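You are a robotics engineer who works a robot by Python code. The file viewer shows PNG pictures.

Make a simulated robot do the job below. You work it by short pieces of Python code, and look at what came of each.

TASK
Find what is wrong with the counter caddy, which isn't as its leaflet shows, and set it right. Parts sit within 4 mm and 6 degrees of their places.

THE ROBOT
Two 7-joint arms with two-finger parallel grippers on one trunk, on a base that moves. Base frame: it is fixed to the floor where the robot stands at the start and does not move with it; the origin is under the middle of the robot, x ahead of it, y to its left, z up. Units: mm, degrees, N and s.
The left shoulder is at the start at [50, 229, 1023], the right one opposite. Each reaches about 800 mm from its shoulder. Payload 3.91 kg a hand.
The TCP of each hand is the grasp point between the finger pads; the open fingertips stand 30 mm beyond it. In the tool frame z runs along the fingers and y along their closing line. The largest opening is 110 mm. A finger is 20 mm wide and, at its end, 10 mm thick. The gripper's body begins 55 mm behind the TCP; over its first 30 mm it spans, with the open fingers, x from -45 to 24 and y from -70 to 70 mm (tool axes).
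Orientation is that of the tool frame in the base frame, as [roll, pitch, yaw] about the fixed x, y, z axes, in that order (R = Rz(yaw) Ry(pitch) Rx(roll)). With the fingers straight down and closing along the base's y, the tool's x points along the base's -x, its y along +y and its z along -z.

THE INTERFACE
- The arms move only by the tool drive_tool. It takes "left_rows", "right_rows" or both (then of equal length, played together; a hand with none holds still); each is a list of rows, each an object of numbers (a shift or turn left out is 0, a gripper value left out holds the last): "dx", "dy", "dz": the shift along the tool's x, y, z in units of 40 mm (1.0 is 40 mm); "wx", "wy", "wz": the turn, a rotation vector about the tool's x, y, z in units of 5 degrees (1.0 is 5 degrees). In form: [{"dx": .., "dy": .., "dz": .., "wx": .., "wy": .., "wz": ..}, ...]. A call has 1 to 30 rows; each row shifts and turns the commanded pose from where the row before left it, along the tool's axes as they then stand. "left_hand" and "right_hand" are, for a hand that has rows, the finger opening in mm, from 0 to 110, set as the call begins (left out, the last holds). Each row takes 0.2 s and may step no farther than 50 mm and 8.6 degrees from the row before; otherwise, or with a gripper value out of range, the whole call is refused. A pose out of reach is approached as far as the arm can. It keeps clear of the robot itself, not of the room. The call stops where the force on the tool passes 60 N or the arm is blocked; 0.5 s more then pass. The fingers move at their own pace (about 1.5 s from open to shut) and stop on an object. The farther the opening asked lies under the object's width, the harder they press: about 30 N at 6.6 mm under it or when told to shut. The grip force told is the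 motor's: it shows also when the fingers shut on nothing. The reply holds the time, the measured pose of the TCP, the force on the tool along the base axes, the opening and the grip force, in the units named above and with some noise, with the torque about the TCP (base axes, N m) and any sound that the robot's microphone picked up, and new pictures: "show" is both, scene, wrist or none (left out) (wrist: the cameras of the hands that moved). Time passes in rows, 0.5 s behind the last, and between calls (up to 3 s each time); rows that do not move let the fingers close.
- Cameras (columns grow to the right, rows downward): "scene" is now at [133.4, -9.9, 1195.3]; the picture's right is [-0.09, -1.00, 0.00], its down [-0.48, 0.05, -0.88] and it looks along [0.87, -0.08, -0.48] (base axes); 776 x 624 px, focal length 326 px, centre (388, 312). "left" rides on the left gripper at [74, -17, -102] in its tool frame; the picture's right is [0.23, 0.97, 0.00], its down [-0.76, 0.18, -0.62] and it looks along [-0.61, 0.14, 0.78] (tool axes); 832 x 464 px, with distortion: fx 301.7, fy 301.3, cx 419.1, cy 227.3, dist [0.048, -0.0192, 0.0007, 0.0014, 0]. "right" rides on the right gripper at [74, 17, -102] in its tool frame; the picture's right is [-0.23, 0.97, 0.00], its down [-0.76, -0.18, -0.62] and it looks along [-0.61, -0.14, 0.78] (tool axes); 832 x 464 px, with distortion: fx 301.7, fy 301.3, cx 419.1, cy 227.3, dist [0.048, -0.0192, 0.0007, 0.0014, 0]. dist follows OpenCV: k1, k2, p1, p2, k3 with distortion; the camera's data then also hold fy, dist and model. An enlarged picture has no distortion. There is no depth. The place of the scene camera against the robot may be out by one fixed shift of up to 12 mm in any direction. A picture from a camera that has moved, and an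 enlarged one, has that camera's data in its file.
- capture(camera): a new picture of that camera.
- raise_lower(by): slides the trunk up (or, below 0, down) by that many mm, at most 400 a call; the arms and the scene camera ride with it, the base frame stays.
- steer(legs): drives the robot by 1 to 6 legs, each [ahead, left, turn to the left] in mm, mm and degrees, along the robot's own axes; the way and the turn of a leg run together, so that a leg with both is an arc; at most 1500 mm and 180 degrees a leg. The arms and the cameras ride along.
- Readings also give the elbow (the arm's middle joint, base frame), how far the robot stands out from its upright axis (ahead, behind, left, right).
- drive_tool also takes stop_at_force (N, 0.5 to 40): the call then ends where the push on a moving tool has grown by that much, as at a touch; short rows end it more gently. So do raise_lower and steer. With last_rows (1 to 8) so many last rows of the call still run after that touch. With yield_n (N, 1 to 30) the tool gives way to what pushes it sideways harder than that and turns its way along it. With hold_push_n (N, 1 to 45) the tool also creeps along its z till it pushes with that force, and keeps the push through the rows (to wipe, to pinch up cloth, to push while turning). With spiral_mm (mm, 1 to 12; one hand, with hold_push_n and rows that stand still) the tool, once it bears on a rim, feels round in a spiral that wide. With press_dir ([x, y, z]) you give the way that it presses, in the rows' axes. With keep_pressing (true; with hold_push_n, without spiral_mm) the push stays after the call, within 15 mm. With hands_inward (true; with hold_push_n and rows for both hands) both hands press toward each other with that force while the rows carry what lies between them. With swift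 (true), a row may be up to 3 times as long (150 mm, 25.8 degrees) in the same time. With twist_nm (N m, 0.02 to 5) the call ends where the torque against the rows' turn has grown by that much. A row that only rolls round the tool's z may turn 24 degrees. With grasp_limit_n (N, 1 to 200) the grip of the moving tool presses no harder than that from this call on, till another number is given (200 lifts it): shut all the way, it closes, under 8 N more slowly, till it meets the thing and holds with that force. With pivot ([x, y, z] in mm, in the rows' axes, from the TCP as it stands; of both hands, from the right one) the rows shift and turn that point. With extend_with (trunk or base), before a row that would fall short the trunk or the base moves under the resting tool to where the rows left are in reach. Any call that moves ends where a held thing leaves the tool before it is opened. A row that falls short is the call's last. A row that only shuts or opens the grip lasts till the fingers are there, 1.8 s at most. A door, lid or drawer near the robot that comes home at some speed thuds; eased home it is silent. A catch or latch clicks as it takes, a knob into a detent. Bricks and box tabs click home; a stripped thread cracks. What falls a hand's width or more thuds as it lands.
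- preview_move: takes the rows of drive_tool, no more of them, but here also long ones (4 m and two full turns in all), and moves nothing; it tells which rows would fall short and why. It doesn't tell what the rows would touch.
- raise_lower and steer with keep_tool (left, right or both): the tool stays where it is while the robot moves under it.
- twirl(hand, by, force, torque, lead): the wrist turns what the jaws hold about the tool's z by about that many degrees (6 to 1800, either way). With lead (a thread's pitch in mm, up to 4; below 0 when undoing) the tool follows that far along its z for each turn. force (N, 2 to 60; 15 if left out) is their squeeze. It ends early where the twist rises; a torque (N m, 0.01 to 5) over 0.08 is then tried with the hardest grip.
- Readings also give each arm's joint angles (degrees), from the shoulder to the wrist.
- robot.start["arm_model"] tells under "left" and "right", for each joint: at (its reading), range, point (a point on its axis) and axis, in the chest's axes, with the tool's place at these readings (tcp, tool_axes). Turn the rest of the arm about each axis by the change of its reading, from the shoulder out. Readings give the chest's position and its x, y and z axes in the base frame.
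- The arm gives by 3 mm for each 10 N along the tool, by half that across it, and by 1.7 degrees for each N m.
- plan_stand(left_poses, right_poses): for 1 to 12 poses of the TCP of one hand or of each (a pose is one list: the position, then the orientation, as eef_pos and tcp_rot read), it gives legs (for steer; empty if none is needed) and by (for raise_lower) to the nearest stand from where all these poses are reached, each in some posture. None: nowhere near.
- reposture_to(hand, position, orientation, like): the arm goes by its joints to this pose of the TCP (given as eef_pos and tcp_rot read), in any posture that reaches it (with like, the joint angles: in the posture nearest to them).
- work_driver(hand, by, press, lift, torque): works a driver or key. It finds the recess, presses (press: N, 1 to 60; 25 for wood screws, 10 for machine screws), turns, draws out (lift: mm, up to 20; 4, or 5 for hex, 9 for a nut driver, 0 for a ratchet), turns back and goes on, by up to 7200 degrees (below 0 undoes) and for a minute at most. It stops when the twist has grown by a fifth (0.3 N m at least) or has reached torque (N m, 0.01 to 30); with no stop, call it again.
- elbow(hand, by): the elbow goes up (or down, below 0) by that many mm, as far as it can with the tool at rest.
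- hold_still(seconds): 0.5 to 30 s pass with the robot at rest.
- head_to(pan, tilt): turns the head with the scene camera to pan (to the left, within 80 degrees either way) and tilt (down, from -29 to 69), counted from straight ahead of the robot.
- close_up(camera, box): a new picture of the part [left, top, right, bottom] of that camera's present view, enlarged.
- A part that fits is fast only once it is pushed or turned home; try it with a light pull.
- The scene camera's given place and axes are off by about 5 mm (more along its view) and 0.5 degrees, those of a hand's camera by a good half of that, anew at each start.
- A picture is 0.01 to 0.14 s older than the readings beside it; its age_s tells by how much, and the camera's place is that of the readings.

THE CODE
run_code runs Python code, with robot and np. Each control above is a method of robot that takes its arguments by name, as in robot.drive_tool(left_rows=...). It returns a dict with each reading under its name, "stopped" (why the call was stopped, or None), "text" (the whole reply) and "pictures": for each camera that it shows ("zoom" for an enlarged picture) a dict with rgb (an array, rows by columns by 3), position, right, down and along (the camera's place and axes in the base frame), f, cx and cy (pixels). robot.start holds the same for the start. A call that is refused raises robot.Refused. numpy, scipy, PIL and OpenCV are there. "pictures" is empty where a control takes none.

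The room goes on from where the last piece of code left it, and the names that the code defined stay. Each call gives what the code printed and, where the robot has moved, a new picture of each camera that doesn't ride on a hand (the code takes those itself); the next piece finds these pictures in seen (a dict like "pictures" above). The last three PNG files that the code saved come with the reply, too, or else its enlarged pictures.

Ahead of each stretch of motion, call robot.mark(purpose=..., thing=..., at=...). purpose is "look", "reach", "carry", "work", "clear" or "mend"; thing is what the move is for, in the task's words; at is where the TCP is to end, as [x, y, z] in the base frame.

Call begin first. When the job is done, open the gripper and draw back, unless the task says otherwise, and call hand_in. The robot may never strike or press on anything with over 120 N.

Request:
begin()

```text
The code runs in /workdir/runs/start0.
time: 0.0
left_eef_pos: [471.4, 84.9, 1029.8]
left_tcp_rot: [180.0, 0.1, 180.0]
left_contact_force: [0.0, 0.4, 0.7]
left_ft_torque: [-0.01, 0.0, -0.03]
left_width: 110.0
left_gripper_force: 0.1
left_joint angles: [109.4, 22.5, -81.8, 81.6, -73.8, 107.6, -117.1]
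left_elbow: [326.2, 327.2, 1124.5]
right_eef_pos: [302.9, -180.4, 1101.1]
right_tcp_rot: [180.0, 0.0, -180.0]
right_contact_force: [0.4, 0.7, 0.5]
right_ft_torque: [-0.01, 0.0, 0.01]
right_width: 110.1
right_gripper_force: 0.0
right_joint angles: [122.9, 46.2, -73.2, 112.7, -49.7, 115.2, -100.6]
right_elbow: [240.7, -438.8, 1151.1]
trunk travel left (down, up): [-243.0, 260.0]
robot x, y, heading: [0.7, -2.1, -0.1]
stands out: [519.0, 295.0, 395.0, 505.0]
chest position: [-0.5, 0.6, 1022.0]
chest axes: [[1.0, 0.0, 0.0], [0.0, 1.0, 0.0], [0.0, 0.0, 1.0]]
head pan, tilt: [-5.4, 28.7]
at 0 s; pictures: scene
```

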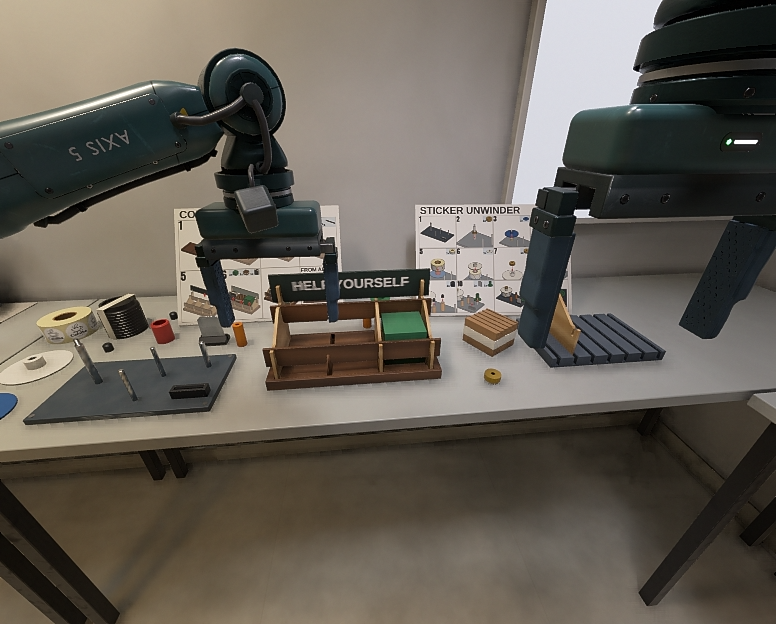

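```python
from PIL import Image
print(robot.start.keys())
def save(p,name):
    Image.fromarray(p['rgb']).save(name)
r=robot.close_up(camera='scene',box=[250,250,460,410]); save(r['pictures']['zoom'],'a.png')
print({k:v for k,v in r['pictures']['zoom'].items() if k!='rgb'}, r['pictures']['zoom']['rgb'].shape)
r=robot.capture(camera='left'); save(r['pictures']['left'],'b.png')
print({k:v for k,v in r['pictures']['left'].items() if k!='rgb'})
r=robot.capture(camera='right'); save(r['pictures']['right'],'c.png')
print(robot.start['arm_model'])
```

```text
dict_keys(['stopped', 'text', 'time', 'left_eef_pos', 'left_tcp_rot', 'left_contact_force', 'left_ft_torque', 'left_width', 'left_gripper_force', 'left_joint angles', 'left_elbow', 'right_eef_pos', 'right_tcp_rot', 'right_contact_force', 'right_ft_torque', 'right_width', 'right_gripper_force', 'right_joint angles', 'right_elbow', 'trunk travel left (down, up)', 'robot x, y, heading', 'stands out', 'chest position', 'chest axes', 'head pan, tilt', 'pictures', 'arm_model'])
{'position': array([ 133.4,   -9.9, 1195.3]), 'right': array([-0.0938, -0.9956,  0.    ]), 'down': array([-0.4785,  0.0451, -0.8769]), 'along': array([ 0.8731, -0.0823, -0.4806]), 'f': 1205.9, 'cx': 509.9, 'cy': 245.5, 'age_s': 0.026} (624, 776, 3)
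{'position': array([ 399. ,   68.6, 1131.9]), 'right': array([-2.274e-01,  9.737e-01,  7.000e-04]), 'down': array([0.7613, 0.1774, 0.6236]), 'along': array([ 0.6071,  0.1424, -0.7818]), 'f': 301.7, 'cx': 419.1, 'cy': 227.3, 'fy': 301.3, 'dist': array([ 0.048 , -0.0192,  0.0007,  0.0014,  0.    ]), 'model': 'radial', 'age_s': 0.027}
{'left': {'at': [109.43, 22.54, -81.83, 81.58, -73.81, 107.6, -117.14], 'range': [[-66.0, 170.0], [-23.0, 147.0], [-147.0, 147.0], [2.0, 144.0], [-164.0, 164.0], [-115.0, 115.0], [-172.0, 172.0]], 'point': [[50.0, 164.6, 0.0], [50.0, 229.0, 0.0], [131.0, 264.6, 28.6], [326.2, 329.5, 100.4], [384.3, 258.4, 134.8], [473.0, 85.3, 196.5], [473.0, 85.3, 141.5]], 'axis': [[0.0, -1.0, 0.0], [-0.3326, 0.0, 0.9431], [-0.871, -0.3833, -0.3072], [0.3806, -0.1313, -0.9154], [-0.4348, 0.8482, -0.3024], [0.8899, 0.4561, 0.0], [0.0, 0.0, 1.0]], 'slides': [False, False, False, False, False, False, False], 'tcp': [473.0, 85.3, 6.5], 'tool_axes': [[-1.0, 0.0, 0.0], [0.0, 1.0, 0.0], [0.0, 0.0, -1.0]]}, 'right': {'at': [122.91, 46.18, -73.21, 112.66, -49.72, 115.16, -100.59], 'range': [[-66.0, 170.0], [-23.0, 147.0], [-147.0, 147.0], [2.0, 144.0], [-164.0, 164.0], [-115.0, 115.0], [-172.0, 172.0]], 'point': [[50.0, -164.6, 0.0], [50.0, -229.0, 0.0], [104.1, -296.1, 35.0], [238.6, -439.4, 129.0], [268.6, -362.2, 181.5], [302.5, -180.7, 268.2], [302.5, -180.7, 213.2]], 'axis': [[0.0, -1.0, 0.0], [0.5433, 0.0, -0.8395], [0.5812, -0.7216, 0.3762], [-0.6951, -0.2, 0.6905], [0.1664, 0.8897, 0.4252], [-0.983, 0.1838, 0.0], [0.0, 0.0, -1.0]], 'slides': [False, False, False, False, False, False, False], 'tcp': [302.5, -180.7, 78.2], 'tool_axes': [[-1.0, 0.0, 0.0], [0.0, 1.0, 0.0], [0.0, 0.0, -1.0]]}}
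at 0 s; pictures: a.png, b.png, c.png
```

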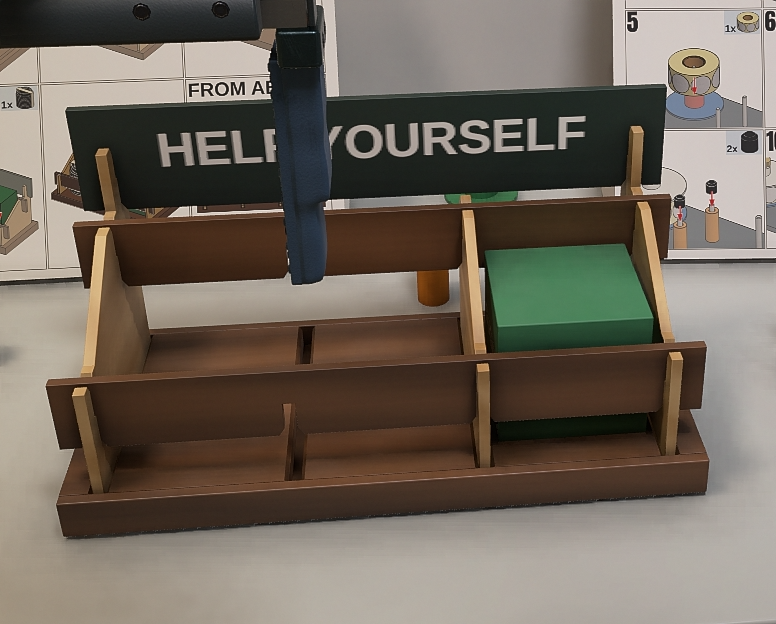

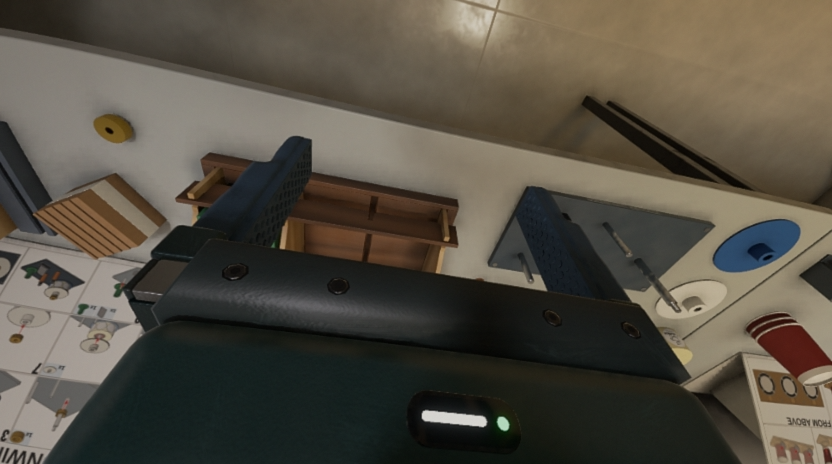

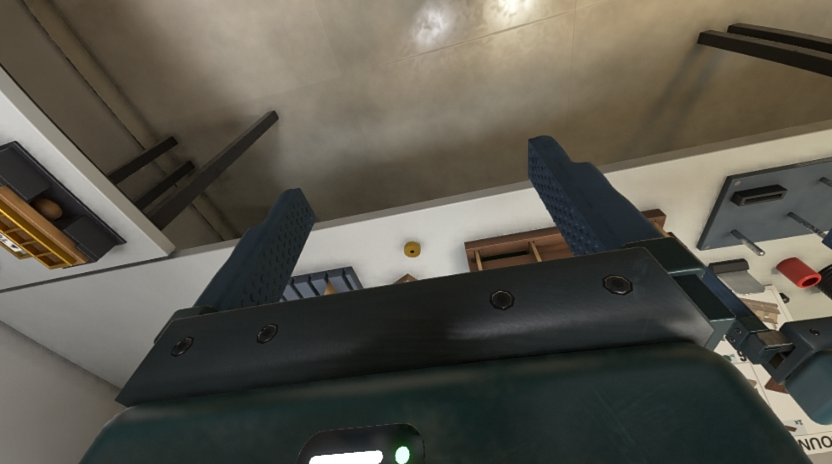

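```python
r=robot.close_up(camera='scene',box=[170,195,350,335]); save(r['pictures']['zoom'],'a.png')
r=robot.close_up(camera='scene',box=[500,260,680,390]); save(r['pictures']['zoom'],'b.png')
r=robot.close_up(camera='scene',box=[0,260,260,450]); save(r['pictures']['zoom'],'c.png')
```

```text
at 0 s; pictures: a.png, b.png, c.png
```

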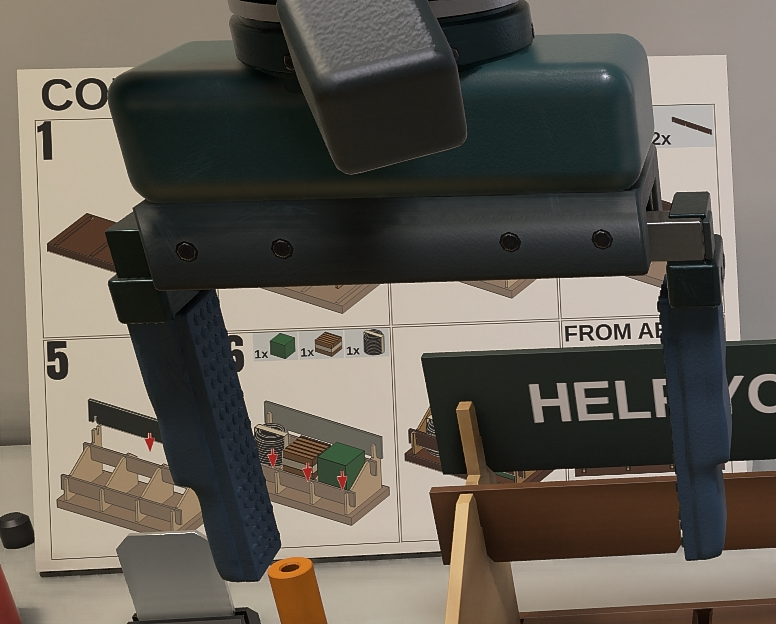

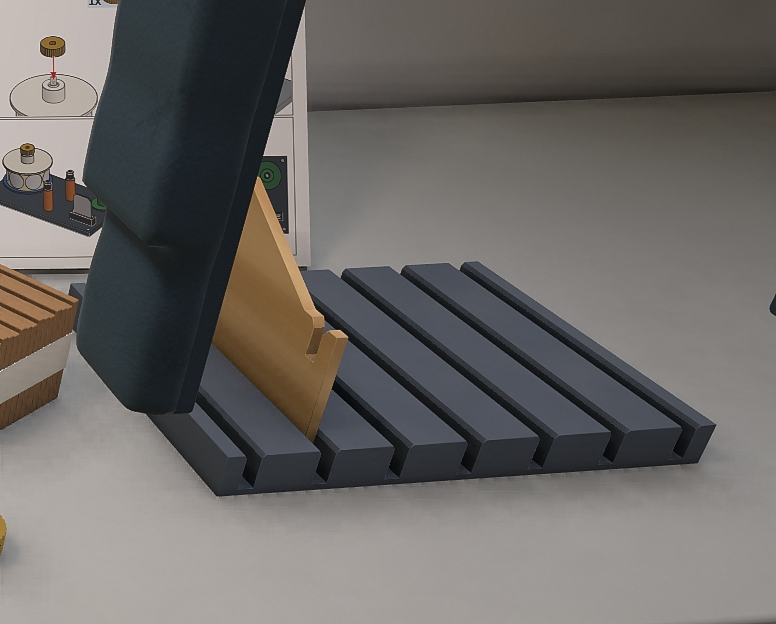

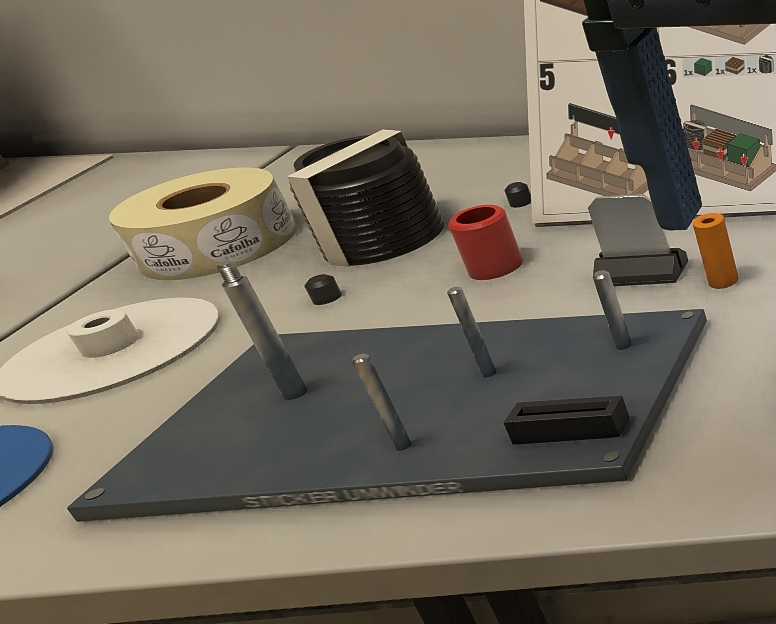

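```python
import cv2
from scipy.spatial.transform import Rotation as Rot
from scipy.optimize import least_squares
np.set_printoptions(precision=1,suppress=True,linewidth=160)
def camR(p): return np.array([p['right'],p['down'],p['along']],float)
def ray(p,u,v):
    fx=p['f']; fy=p.get('fy',fx)
    if p.get('dist') is not None:
        K=np.array([[fx,0,p['cx']],[0,fy,p['cy']],[0,0,1]])
        x,y=cv2.undistortPoints(np.array([[[u,v]]],float),K,np.array(p['dist'],float))[0,0]
    else: x,y=(u-p['cx'])/fx,(v-p['cy'])/fy
    d=camR(p).T@np.array([x,y,1.]); return np.array(p['position'],float),d/np.linalg.norm(d)
def proj(p,X):
    X=np.atleast_2d(np.array(X,float)); c=(X-p['position'])@camR(p).T
    fx=p['f']; fy=p.get('fy',fx)
    K=np.array([[fx,0,p['cx']],[0,fy,p['cy']],[0,0,1]])
    d=np.array(p['dist'],float) if p.get('dist') is not None else np.zeros(5)
    return cv2.projectPoints(c,np.zeros(3),np.zeros(3),K,d)[0][:,0,:]
def onz(p,u,v,z):
    o,d=ray(p,u,v); return o+d*(z-o[2])/d[2]
def onplane(p,u,v,P0,n):
    o,d=ray(p,u,v); return o+d*np.dot(np.array(P0)-o,n)/np.dot(d,n)
def tri(*obs):
    A=np.zeros((3,3));b=np.zeros(3);L=[]
    for p,u,v in obs:
        o,d=ray(p,u,v);M=np.eye(3)-np.outer(d,d);A+=M;b+=M@o;L.append((o,M))
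    X=np.linalg.solve(A,b); return X,[round(float(np.linalg.norm(M@(X-o))),1) for o,M in L]
def cap(c): return robot.capture(camera=c)['pictures'][c]
def zoom(c,box): return robot.close_up(camera=c,box=[int(b) for b in box])['pictures']['zoom']
S0=cap('scene');L0=cap('left');R0=cap('right')
Z0=zoom('scene',[250,250,460,410])
ZL=zoom('left',[150,110,490,300]); save(ZL,'a.png')
ZR=zoom('right',[390,170,690,330]); save(ZR,'b.png')
print(tri((S0,492.5,373),(L0,109,130),(R0,412,250)))
```

```text
(array([ 622.7, -266.8,  768.1]), [6.6, 3.7, 4.6])
at 0 s; pictures: a.png, b.png
```

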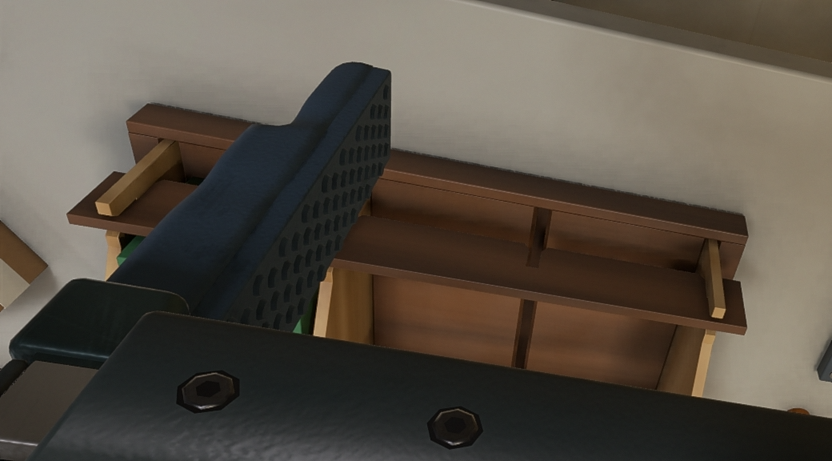

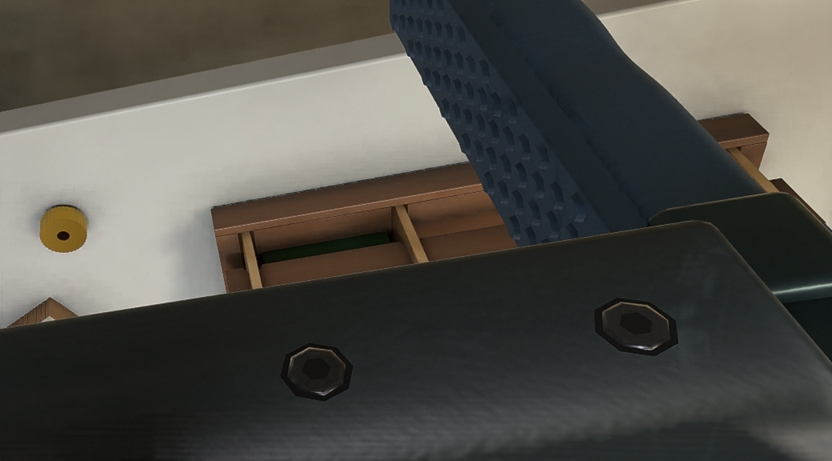

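```python
print('base FL top',tri((Z0,57,504),(ZL,748,237),(ZR,769,134)))
print('base FR top',tri((Z0,709,460),(ZL,127,121),(ZR,214,230)))
print('base FL top LR',tri((ZL,748,237),(ZR,769,134)))
print('base FR top LR',tri((ZL,127,121),(ZR,214,230)))
print('base FL bot LR',tri((ZL,745,215),(ZR,749,113)))
print('base FR bot LR',tri((ZL,147,103),(ZR,212,207)))
print('base FL bot',tri((Z0,64,538),(ZL,745,215),(ZR,749,113)))
print('base FR bot',tri((Z0,706,493),(ZL,147,103),(ZR,212,207)))
print('rail L',tri((Z0,47,385),(ZL,747,327)))
print('rail R',tri((Z0,706,347),(ZL,67,214)))
for n,(u,v) in dict(lids=(128,333),stir=(492,355),rackFL=(550,367),rackFR=(663,360),leafL=(179,326),edge=(388,420),edgeL=(0,453),edgeR=(740,385),orange=(367,328)).items():
    print(n,onz(S0,u,v,752))
```

```text
base FL top (array([626.5, 175.9, 782.5]), [2.9, 3.9, 2.8])
base FR top (array([ 635.9, -165. ,  774.7]), [5.1, 4.6, 2.2])
base FL top LR (array([632.7, 181.1, 772.2]), [2.3, 2.3])
base FR top LR (array([ 638.7, -166.2,  767.5]), [1.7, 1.7])
base FL bot LR (array([630.4, 180.4, 752.3]), [2.5, 2.5])
base FR bot LR (array([ 636.2, -165. ,  747.9]), [0.9, 0.9])
base FL bot (array([625.1, 175.8, 761.5]), [2.5, 3.9, 2.6])
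base FR bot (array([ 633.8, -164.2,  754.5]), [4.5, 3.5, 2.1])
rail L (array([627. , 168.7, 858.8]), [2.2, 2.2])
rail R (array([ 650. , -159.7,  841. ]), [4.2, 4.2])
lids [890.4 579.4 752. ]
stir [ 713.5 -302.6  752. ]
rackFL [ 659.6 -411.3  752. ]
rackFR [ 659.6 -675.1  752. ]
leafL [914.1 466.9 752. ]
edge [544.4 -48.6 752. ]
edgeL [534.6 568.3 752. ]
edgeR [ 568.9 -760.7  752. ]
orange [857.8 -23.5 752. ]
at 0 s; pictures: none, as the robot has not moved
```

```python
Z0a=zoom('scene',[250,265,380,395]); save(Z0a,'a.png')
Z0b=zoom('scene',[345,260,465,390]); save(Z0b,'b.png')
Z0c=zoom('scene',[450,280,600,390]); save(Z0c,'c.png')
Z0r=zoom('scene',[500,260,680,390])
Z0l=zoom('scene',[60,265,200,365])
for x in (740,760,780,800):
    print(x,onplane(Z0,65,108,[x,0,0],[1,0,0]),onplane(Z0,667,85,[x,0,0],[1,0,0]),onplane(Z0,73,224,[x,0,0],[1,0,0]),onplane(Z0,671,196,[x,0,0],[1,0,0]))
```

```text
740 [740.  166.5 955.4] [ 740.  -152.9  956.6] [740.  174.  887.3] [ 740.  -159.6  888.9]
760 [760.  172.3 947.5] [ 760.  -157.6  948.7] [760.  180.1 877.1] [ 760.  -164.5  878.8]
780 [780.  178.2 939.5] [ 780.  -162.4  940.8] [780.  186.1 866.9] [ 780.  -169.4  868.7]
800 [800.  184.  931.6] [ 800.  -167.1  932.9] [800.  192.2 856.8] [ 800.  -174.4  858.6]
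at 0 s; pictures: a.png, b.png, c.png
```

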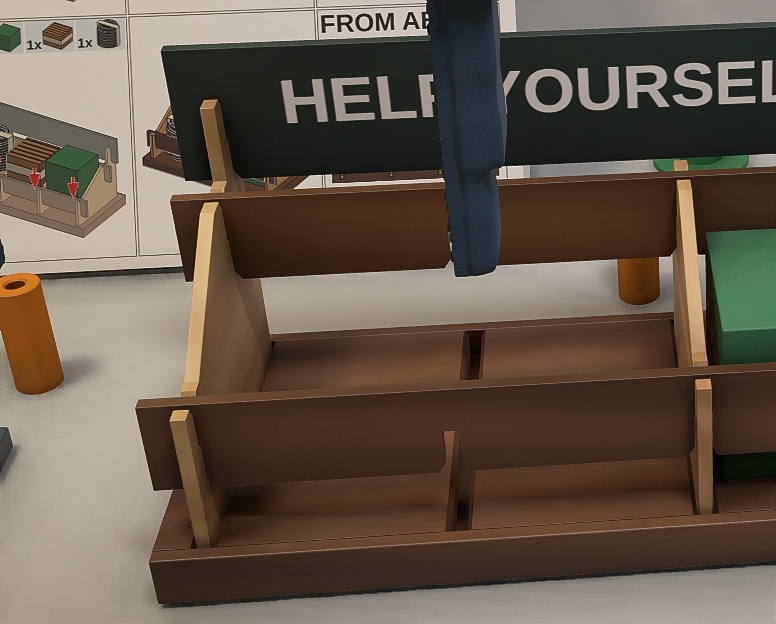

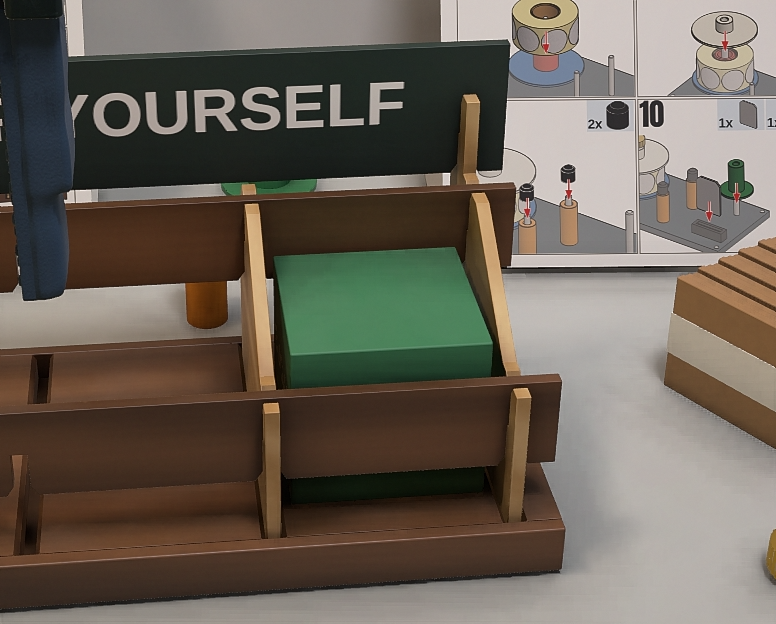

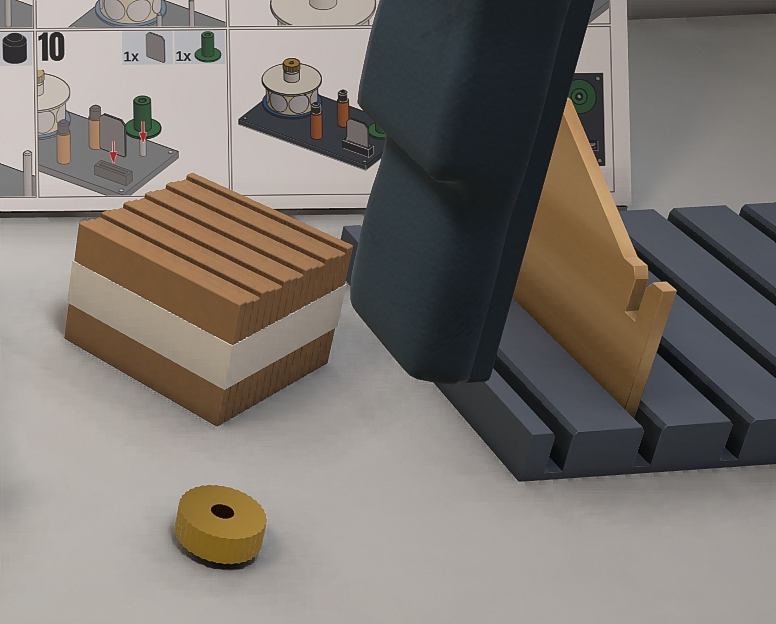

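```python
from scipy.spatial.transform import Slerp
ST=dict(robot.start)
def upd(r):
    for k,v in r.items():
        if k not in('pictures',): ST[k]=v
    return r
def RM(rpy): return Rot.from_euler('xyz',rpy,degrees=True)
def down(yaw): return RM([180,0,yaw])
def pose(h): return np.array(ST[h+'_eef_pos'],float),RM(ST[h+'_tcp_rot'])
def rep(h,r=None):
    print(h,'pos',np.array(ST[h+'_eef_pos']),'rot',np.array(ST[h+'_tcp_rot']),'F',np.array(ST[h+'_contact_force']),'T',ST[h+'_ft_torque'],'w',ST[h+'_width'],'g',ST[h+'_gripper_force'],'stop',ST.get('stopped'),'t',ST['time'])
def path(p0,R0_,wps,vmax=40,wmax=7.5,blend=40,nmin=2,n=None):
    # wps: list of (pos, Rot or None); corners are rounded, speed eases in and out
    P=[np.array(p0,float)];Q=[R0_]
    for p,q in wps:
        P.append(np.array(p,float));Q.append(Q[-1] if q is None else q)
    seg=[max(np.linalg.norm(P[i+1]-P[i])/vmax,np.degrees((Q[i].inv()*Q[i+1]).magnitude())/wmax,1e-3) for i in range(len(P)-1)]
    T=np.r_[0,np.cumsum(seg)]
    sl=Slerp(T,Rot.concatenate(Q))
    def lin(t): return np.array([np.interp(t,T,[p[k] for p in P]) for k in range(3)])
    bl=[]
    for i in range(1,len(P)-1):
        l0=np.linalg.norm(P[i]-P[i-1]);l1=np.linalg.norm(P[i+1]-P[i])
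        a=seg[i-1]*min(.5,blend/max(l0,1e-6));b=seg[i]*min(.5,blend/max(l1,1e-6));bl.append((T[i]-a,T[i]+b,i))
    def pos(t):
        for a,b,i in bl:
            if a<t<b:
                s=(t-a)/(b-a);return (1-s)**2*lin(a)+2*s*(1-s)*P[i]+s*s*lin(b)
        return lin(t)
    if n is None: n=max(nmin,int(np.ceil(T[-1]+2)))
    w=np.minimum(1,np.minimum(np.arange(1,n+1),np.arange(n,0,-1))/3.);ts=np.cumsum(w)/w.sum()*T[-1]
    return [(pos(t),sl(min(t,T[-1]))) for t in ts]
def torows(p0,R0_,pts):
    rows=[];p,q=np.array(p0,float),R0_
    for pp,qq in pts:
        d=q.inv().apply(pp-p)/40;w=np.degrees((q.inv()*qq).as_rotvec())/5
        rows.append(dict(dx=float(d[0]),dy=float(d[1]),dz=float(d[2]),wx=float(w[0]),wy=float(w[1]),wz=float(w[2])));p,q=pp,qq
    return rows
def mk(h,wps,still=0,**k):
    p,q=pose(h);return torows(p,q,path(p,q,wps,**k))+[{'dx':0.0}]*still
def go(h,wps,hand=None,still=0,opt={},**k):
    rows=mk(h,wps,still=still,**k)
    while rows:
        a={h+'_rows':rows[:30]};rows=rows[30:]
        if hand is not None:a[h+'_hand']=hand
        r=upd(robot.drive_tool(**a,**opt))
        if r['stopped']:break
    rep(h);return r
def prev(h,wps,**k):
    r=robot.preview_move(**{h+'_rows':mk(h,wps,**k)});print(r['text'][:700]);return r
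w=[([330,290,1070],down(-90))]
r=prev('left',w)
robot.mark(purpose='look',thing='counter caddy leaflet',at=[330,290,1070])
r=go('left',w)
print(r['text'])
Zf=zoom('scene',[170,195,350,335]); save(Zf,'a.png')
```

```text
every row is in reach
left pos [ 332.5  289.6 1069.9] rot [179.8  -0.2 -89.8] F [-0.4  0.  -0.5] T [0.03, 0.02, 0.0] w 110.0 g 0.1 stop None t 3.5
time: 3.5
left_eef_pos: [332.5, 289.6, 1069.9]
left_tcp_rot: [179.8, -0.2, -89.8]
left_contact_force: [-0.4, 0.0, -0.5]
left_ft_torque: [0.03, 0.02, 0.0]
left_width: 110.0
left_gripper_force: 0.1
left_joint angles: [133.3, 64.4, -94.0, 112.3, -57.2, 114.3, -35.3]
left_elbow: [161.3, 500.1, 1124.9]
right_eef_pos: [303.0, -180.5, 1101.1]
right_tcp_rot: [180.0, 0.0, -180.0]
right_contact_force: [-0.2, 0.5, 0.2]
right_ft_torque: [0.0, 0.02, -0.02]
right_width: 110.1
right_gripper_force: 0.1
right_joint angles: [122.9, 46.2, -73.2, 112.7, -49.7, 115.1, -100.6]
right_elbow: [240.8, -439.8, 1150.9]
left joints allow a turn about the tool's z of: [130.0, -220.0]
trunk travel left (down, up): [-243.0, 260.0]
robot x, y, heading: [0.7, -2.1, -0.1]
stands out: [402.0, 295.0, 564.0, 505.0]
chest position: [-0.4, 0.6, 1022.3]
chest axes: [[1.0, 0.0, -0.0001], [0.0, 1.0, 0.0], [0.0001, 0.0, 1.0]]
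head pan, tilt: [-5.4, 28.7]
at 4 s; pictures: scene, a.png
```

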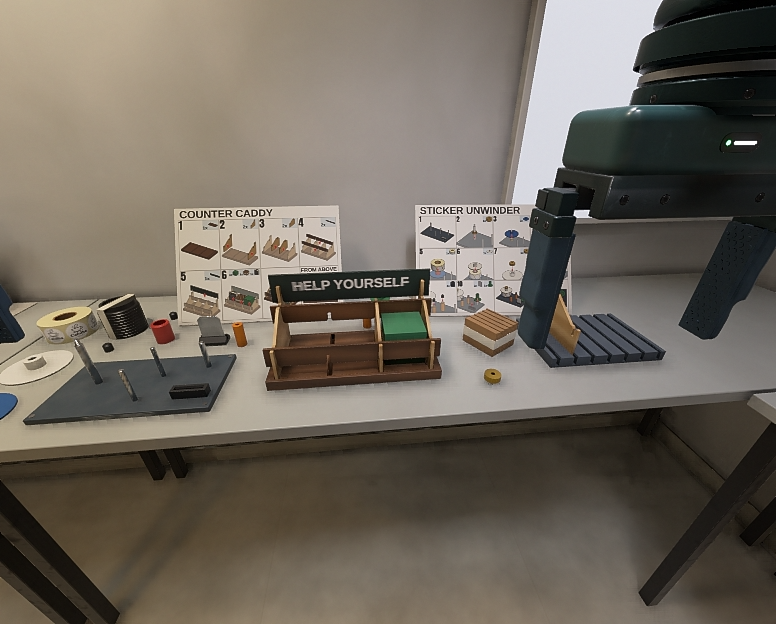

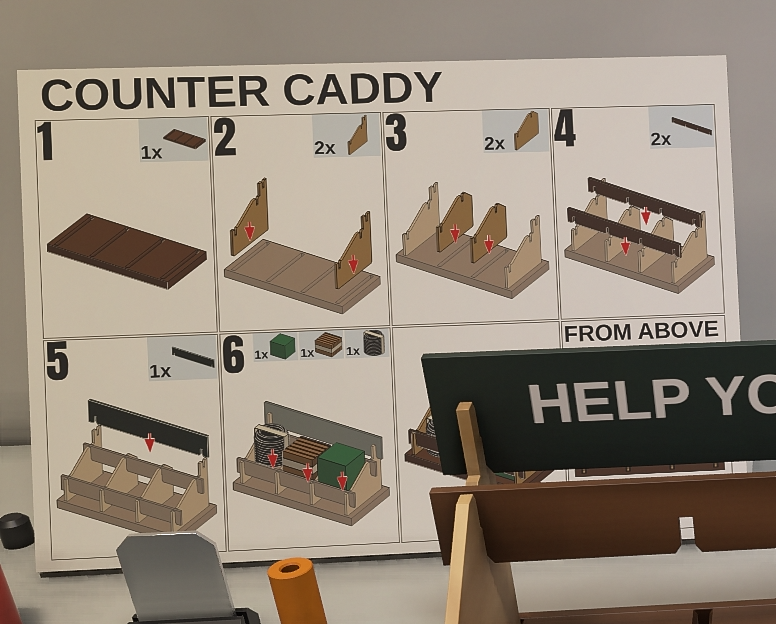

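```python
S1=cap('scene')
Z1=zoom('scene',[250,250,460,410]); save(Z1,'a.png')
z=zoom('scene',[255,215,340,272]); save(z,'b.png')
z=zoom('scene',[215,265,285,322]); save(z,'c.png')
Z1a=zoom('scene',[250,265,380,395]);Z1b=zoom('scene',[345,260,465,390])
L1=cap('left')
```

```text
at 4 s; pictures: a.png, b.png, c.png
```

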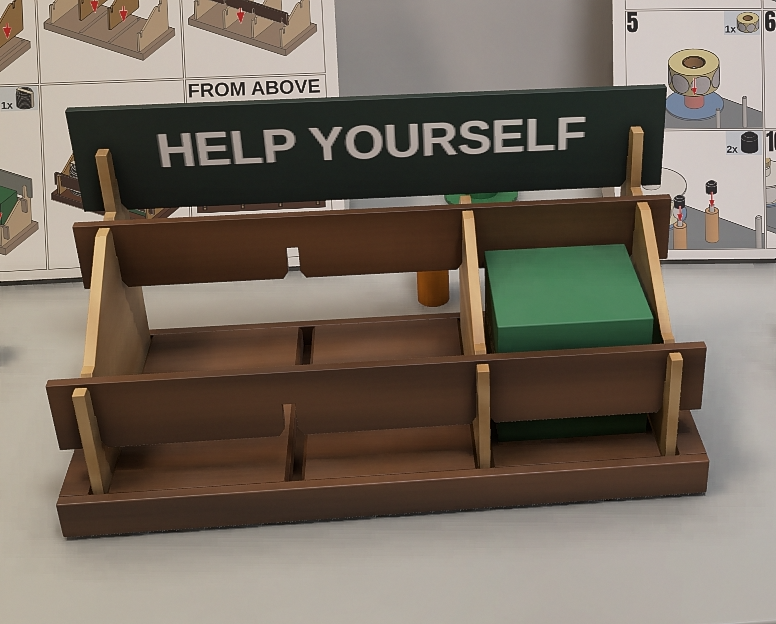

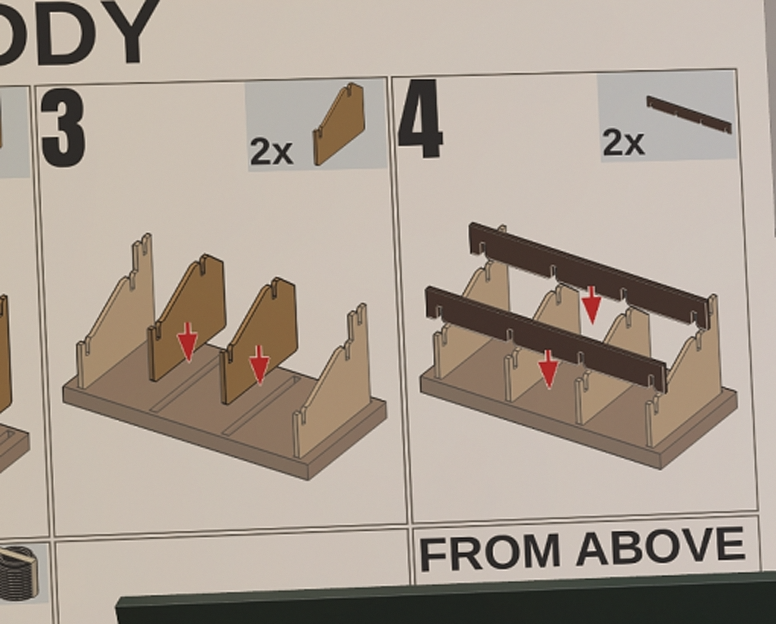

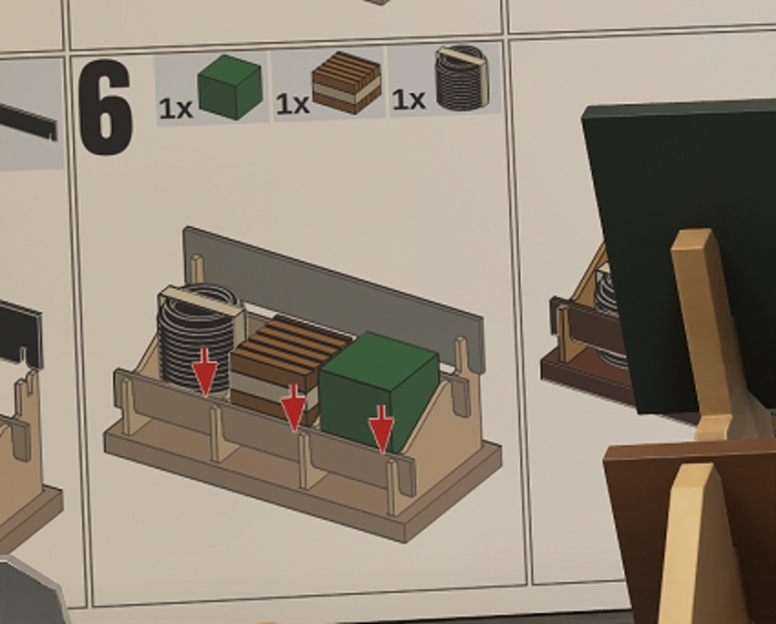

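```python
rp=[[795,8,940,180,0,90],[795,8,1010,180,0,90],[655,8,850,180,0,90],[735,-640,820,180,0,180],[735,-640,950,180,0,180],[760,-465,860,180,0,180],[750,60,870,180,0,180],[750,60,1000,180,0,180]]
lp=[[760,8,880,180,0,-90],[760,8,1000,180,0,-90]]
r=robot.plan_stand(left_poses=lp,right_poses=rp);print(r['text'])
r=robot.plan_stand(left_poses=[[920,600,830,180,0,180],[920,600,950,180,0,180],[710,110,850,180,0,180]]);print(r['text'])
AM=robot.start['arm_model']
def fk(h,q):
    m=AM[h];R=np.eye(3);t=np.zeros(3);pts=[]
    for i in range(7):
        a=np.array(m['axis'][i]);p=np.array(m['point'][i]);Ri=Rot.from_rotvec(a/np.linalg.norm(a)*np.radians(q[i]-m['at'][i])).as_matrix()
        pts.append(R@p+t)
        t=t+R@(p-Ri@p);R=R@Ri
    return R@np.array(m['tcp'])+t,R@np.array(m['tool_axes']).T,pts
def ik(h,p,Rt,q0,chest):
    m=AM[h];lo,hi=np.array(m['range']).T
    def f(q):
        a,b,_=fk(h,q);return np.r_[a+chest-p,300*(Rot.from_matrix(b)*Rt.inv()).as_rotvec(),0.01*(q-q0)]
    s=least_squares(f,np.clip(q0,lo+3.1,hi-3.1),bounds=(lo+3,hi-3));return s.x,np.linalg.norm(s.fun[:6]),fk(h,s.x)[2][3]+chest
for ch in ([250,-50,1022],[280,-50,1022]):
    print(ch)
    for h,ps in(('right',rp),('left',lp)):
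        for p in ps: print(h,p,*ik(h,np.array(p[:3]),RM(p[3:]),np.array(ST[h+'_joint angles']),np.array(ch)))
save(L1,'a.png')
```

```text
legs: [[375.0, -75.0, 0.0]]
by: 100.0
legs: [[300.0, 300.0, 0.0], [0.0, 0.0, -30.0]]
by: 0.0
[250, -50, 1022]
right [795, 8, 940, 180, 0, 90] [106.   -8.7 -99.   42.9 -71.   94.  -38.9] 0.004924209181805057 [ 592.5 -212.5 1102.7]
right [795, 8, 1010, 180, 0, 90] [111.8 -13.8 -96.9  30.3 -68.8 102.2 -44.9] 0.009520557593291963 [ 575.9 -185.6 1129.8]
right [655, 8, 850, 180, 0, 90] [101.6   4.9 -99.6  90.8 -78.5  81.4  -5.9] 0.003186759815913753 [ 604.9 -285.6 1081.1]
right [735, -640, 820, 180, 0, 180] [ 104.1   71.9 -112.2   75.3  -90.    80.4 -169. ] 71.03591800116314 [ 412.1 -568.  1042.3]
right [735, -640, 950, 180, 0, 180] [ 114.2   70.7 -102.8   73.4  -90.    99.3 -169. ] 80.16315864515845 [ 411.9 -565.2 1067.4]
right [760, -465, 860, 180, 0, 180] [  97.6   60.5  -96.1   78.7  -86.4   91.2 -161.9] 0.002555842288672867 [ 468.7 -539.  1042.4]
right [750, 60, 870, 180, 0, 180] [  98.7  -11.3  -97.1   52.5  -77.9   88.3 -116.9] 0.005271875203313421 [ 597.  -198.7 1065. ]
right [750, 60, 1000, 180, 0, 180] [ 111.2  -15.9  -91.8   39.3  -71.   100.8 -123.3] 0.009092662621216378 [ 573.  -174.8 1127.3]
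left [760, 8, 880, 180, 0, -90] [ 104.4   18.1 -102.6   80.   -75.1   84.7  -30.3] 0.001918965019112126 [ 592.3  256.6 1092.6]
left [760, 8, 1000, 180, 0, -90] [115.2  15.5 -98.4  71.4 -66.6  96.4 -34.5] 0.002559462579443413 [ 576.4  242.5 1148.6]
[280, -50, 1022]
right [795, 8, 940, 180, 0, 90] [107.8  -3.8 -98.8  56.2 -69.7  91.8 -31.1] 0.002999527221055221 [ 624.1 -238.8 1113.5]
right [795, 8, 1010, 180, 0, 90] [114.   -6.9 -96.7  47.3 -65.9  99.2 -35.3] 0.004118221305556205 [ 609.9 -222.2 1144.2]
right [655, 8, 850, 180, 0, 90] [102.2   5.4 -99.2  97.1 -78.8  80.7  -0.2] 0.0034905090176498258 [ 634.1 -288.6 1084.5]
right [735, -640, 820, 180, 0, 180] [ 109.6   76.2 -117.6   80.5  -90.    80.8 -169. ] 64.86419697114937 [ 418.9 -575.8 1043.8]
right [735, -640, 950, 180, 0, 180] [ 116.4   74.9 -103.2   78.1  -90.   101.5 -169. ] 73.33778356962976 [ 421.  -573.3 1062.1]
right [760, -465, 860, 180, 0, 180] [  97.9   66.   -95.7   87.2  -86.9   91.7 -158.9] 0.002197401352681769 [ 473.  -554.1 1040. ]
right [750, 60, 870, 180, 0, 180] [  99.3   -8.1  -96.3   63.   -78.3   87.5 -109.7] 0.0035898667598625754 [ 630.4 -215.7 1069.2]
right [750, 60, 1000, 180, 0, 180] [ 111.9  -11.2  -90.1   52.2  -70.2   99.5 -115. ] 0.005341871224402575 [ 608.6 -199.3 1133.9]
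left [760, 8, 880, 180, 0, -90] [ 105.3   20.9 -102.2   88.4  -75.4   84.   -24.8] 0.0015324944161648865 [ 617.1  271.3 1096.4]
left [760, 8, 1000, 180, 0, -90] [116.6  18.7 -97.7  80.2 -65.5  95.4 -29. ] 0.001859028395683009 [ 599.5  259.7 1153.7]
at 4 s; pictures: scene, a.png
```

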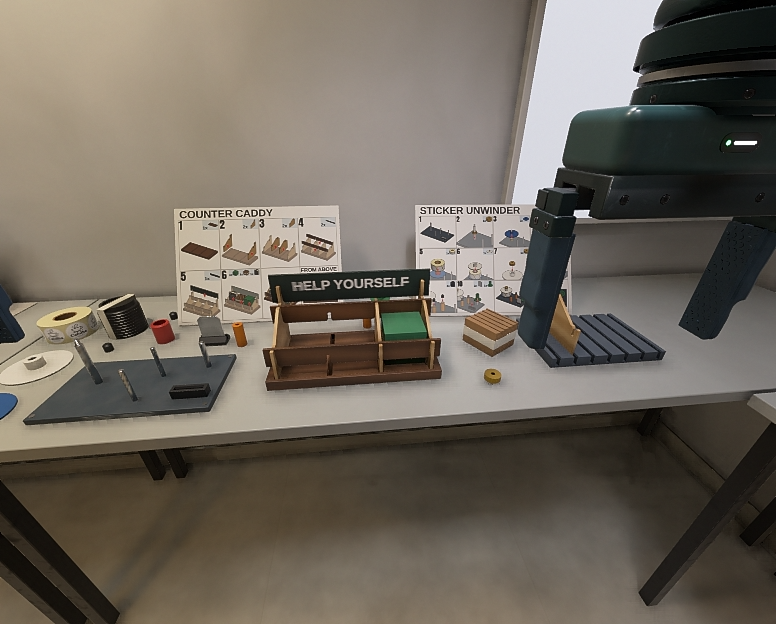

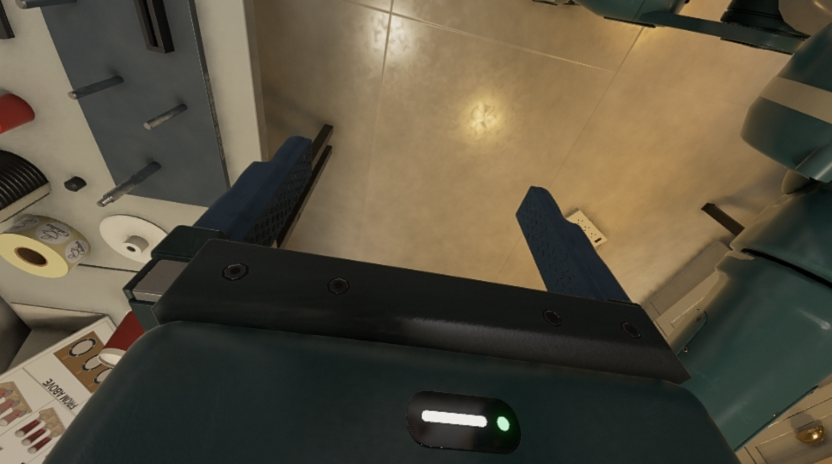

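```python
robot.mark(purpose='reach',thing='counter caddy',at=[593,-240,1101])
r=upd(robot.steer(legs=[[290,-60,0]]));print(r['text'])
S2=cap('scene')
```

```text
time: 5.8
left_eef_pos: [622.9, 230.6, 1069.3]
left_tcp_rot: [179.9, -0.2, -90.1]
left_contact_force: [1.0, -0.1, -0.5]
left_ft_torque: [0.01, -0.01, 0.01]
left_width: 110.0
left_gripper_force: 0.0
left_joint angles: [133.3, 64.4, -93.9, 112.4, -57.3, 114.3, -35.5]
left_elbow: [453.4, 443.1, 1123.9]
right_eef_pos: [593.0, -241.7, 1100.9]
right_tcp_rot: [180.0, 0.0, 179.9]
right_contact_force: [-0.1, -0.3, -0.5]
right_ft_torque: [0.01, 0.03, 0.02]
right_width: 110.1
right_gripper_force: 0.1
right_joint angles: [122.9, 46.2, -73.2, 112.7, -49.7, 115.1, -100.6]
right_elbow: [528.5, -497.9, 1150.9]
trunk travel left (down, up): [-243.0, 260.0]
robot x, y, heading: [288.5, -59.8, 0.0]
stands out: [401.0, 295.0, 564.0, 505.0]
chest position: [290.9, -59.9, 1022.2]
chest axes: [[1.0, -0.0014, -0.0003], [0.0014, 1.0, 0.0], [0.0003, 0.0, 1.0]]
head pan, tilt: [-5.4, 28.7]
at 6 s; pictures: scene
```

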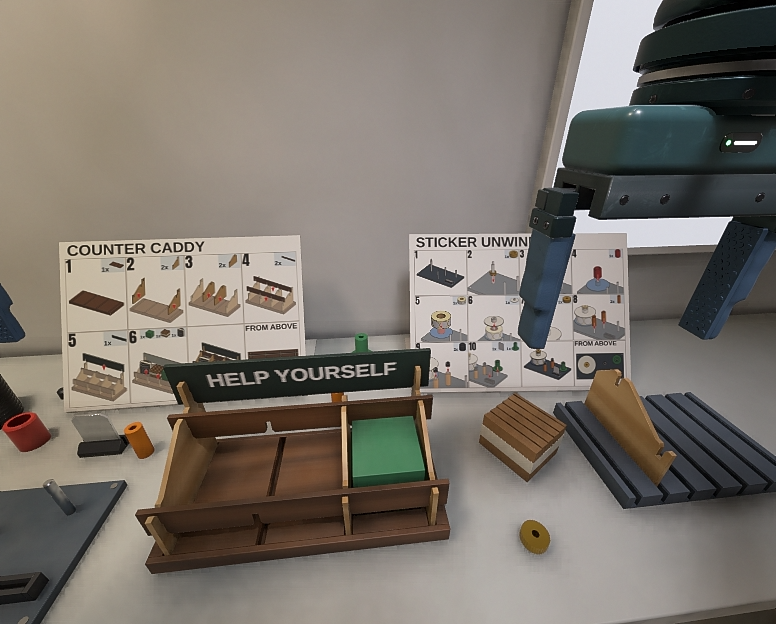

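```python
Z2a=zoom('scene',[125,350,305,495]); save(Z2a,'a.png')
Z2b=zoom('scene',[120,450,300,595]); save(Z2b,'b.png')
Z2c=zoom('scene',[300,335,480,480]); save(Z2c,'c.png')
```

```text
at 6 s; pictures: a.png, b.png, c.png
```

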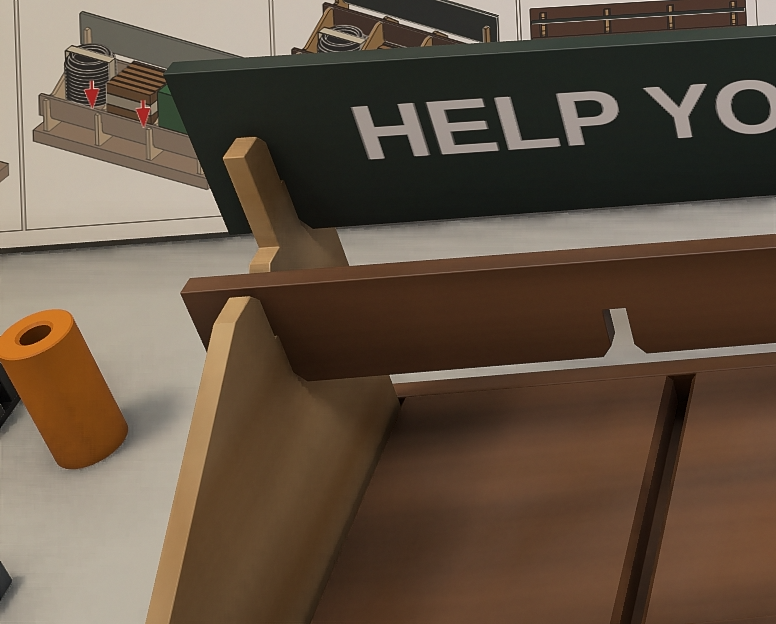

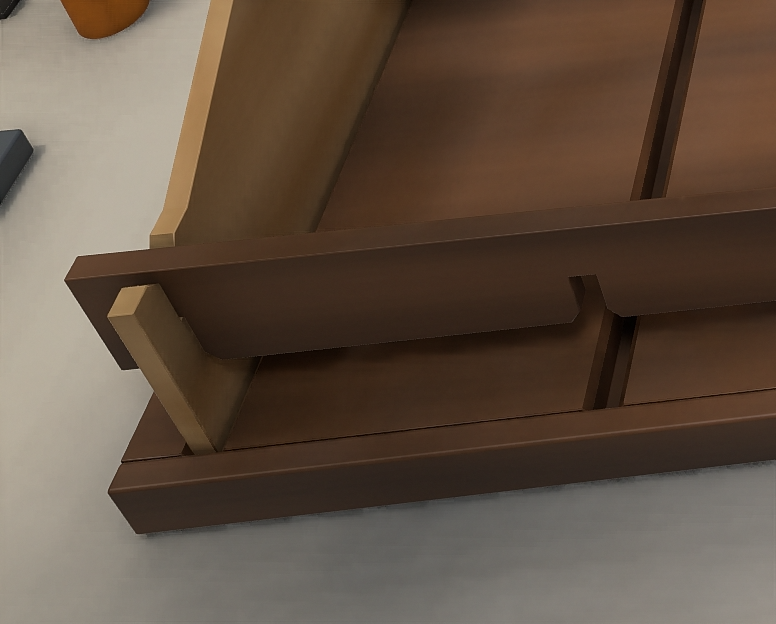

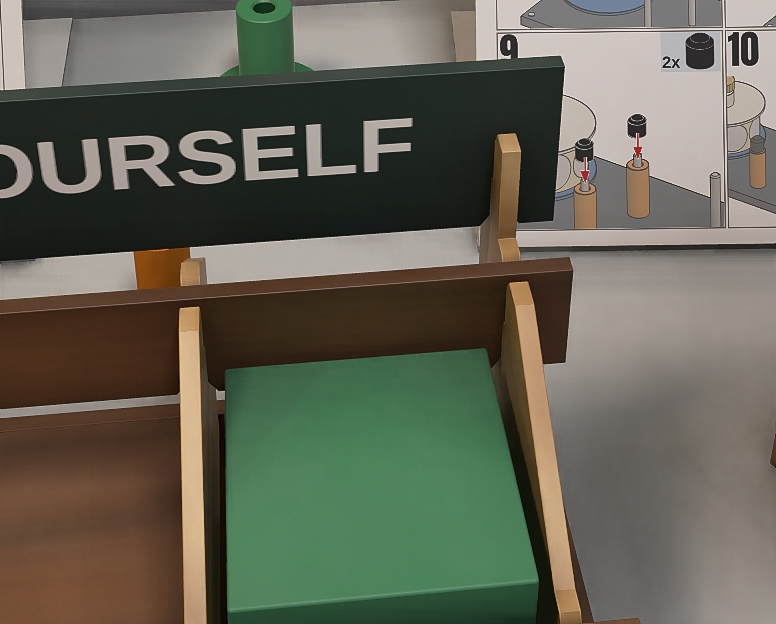

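```python
Z2d=zoom('scene',[300,420,480,565]); save(Z2d,'a.png')
Z2e=zoom('scene',[540,360,730,513]); save(Z2e,'b.png')
Z2f=zoom('scene',[460,385,590,490]); save(Z2f,'c.png')
```

```text
at 6 s; pictures: a.png, b.png, c.png
```

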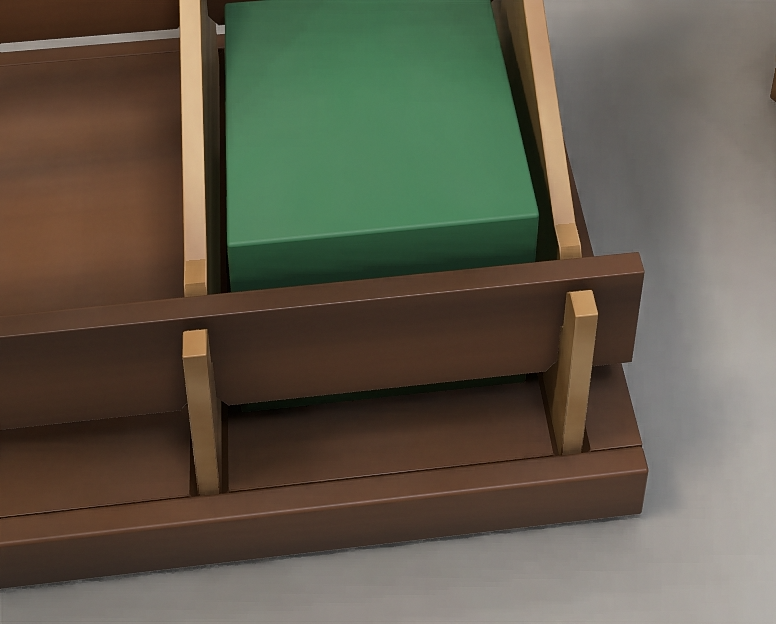

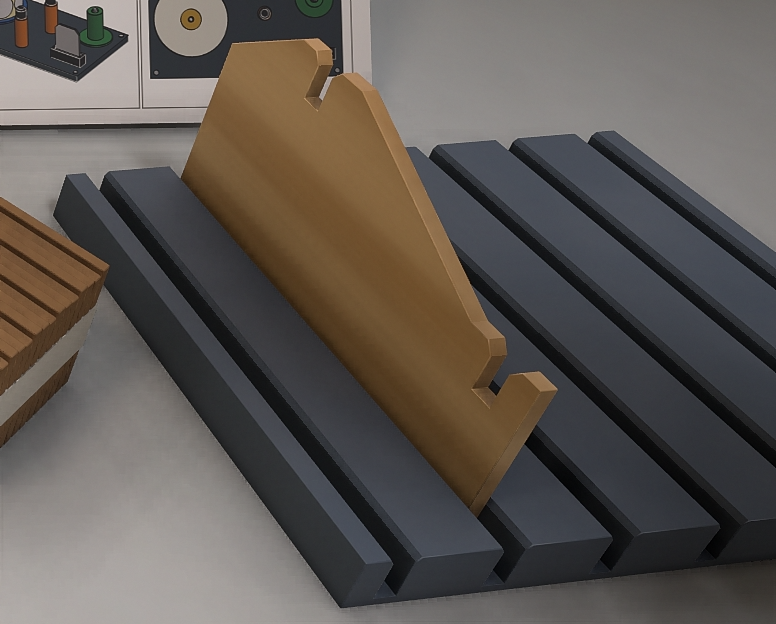

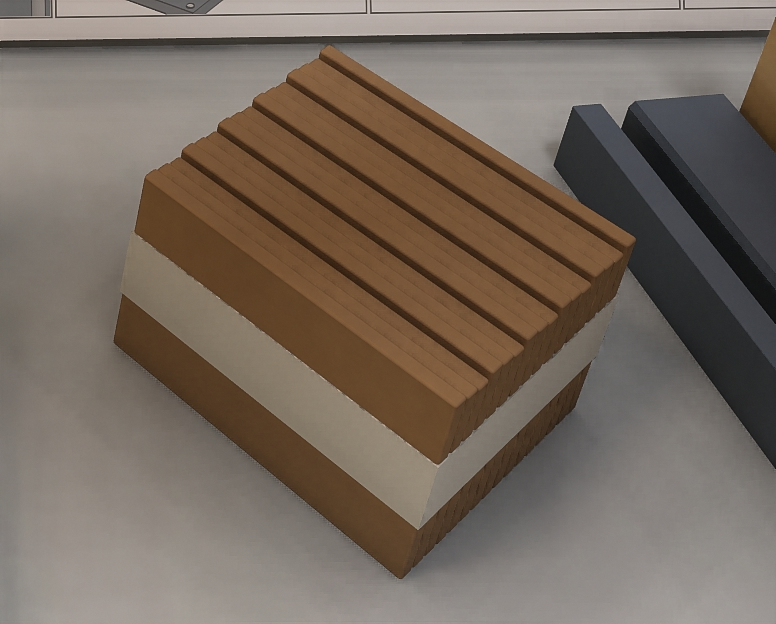

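```python
L2=cap('left');R2=cap('right');save(L2,'a.png');save(R2,'b.png')
z=zoom('scene',[120,315,310,410]); save(z,'c.png')
```

```text
at 6 s; pictures: a.png, b.png, c.png
```

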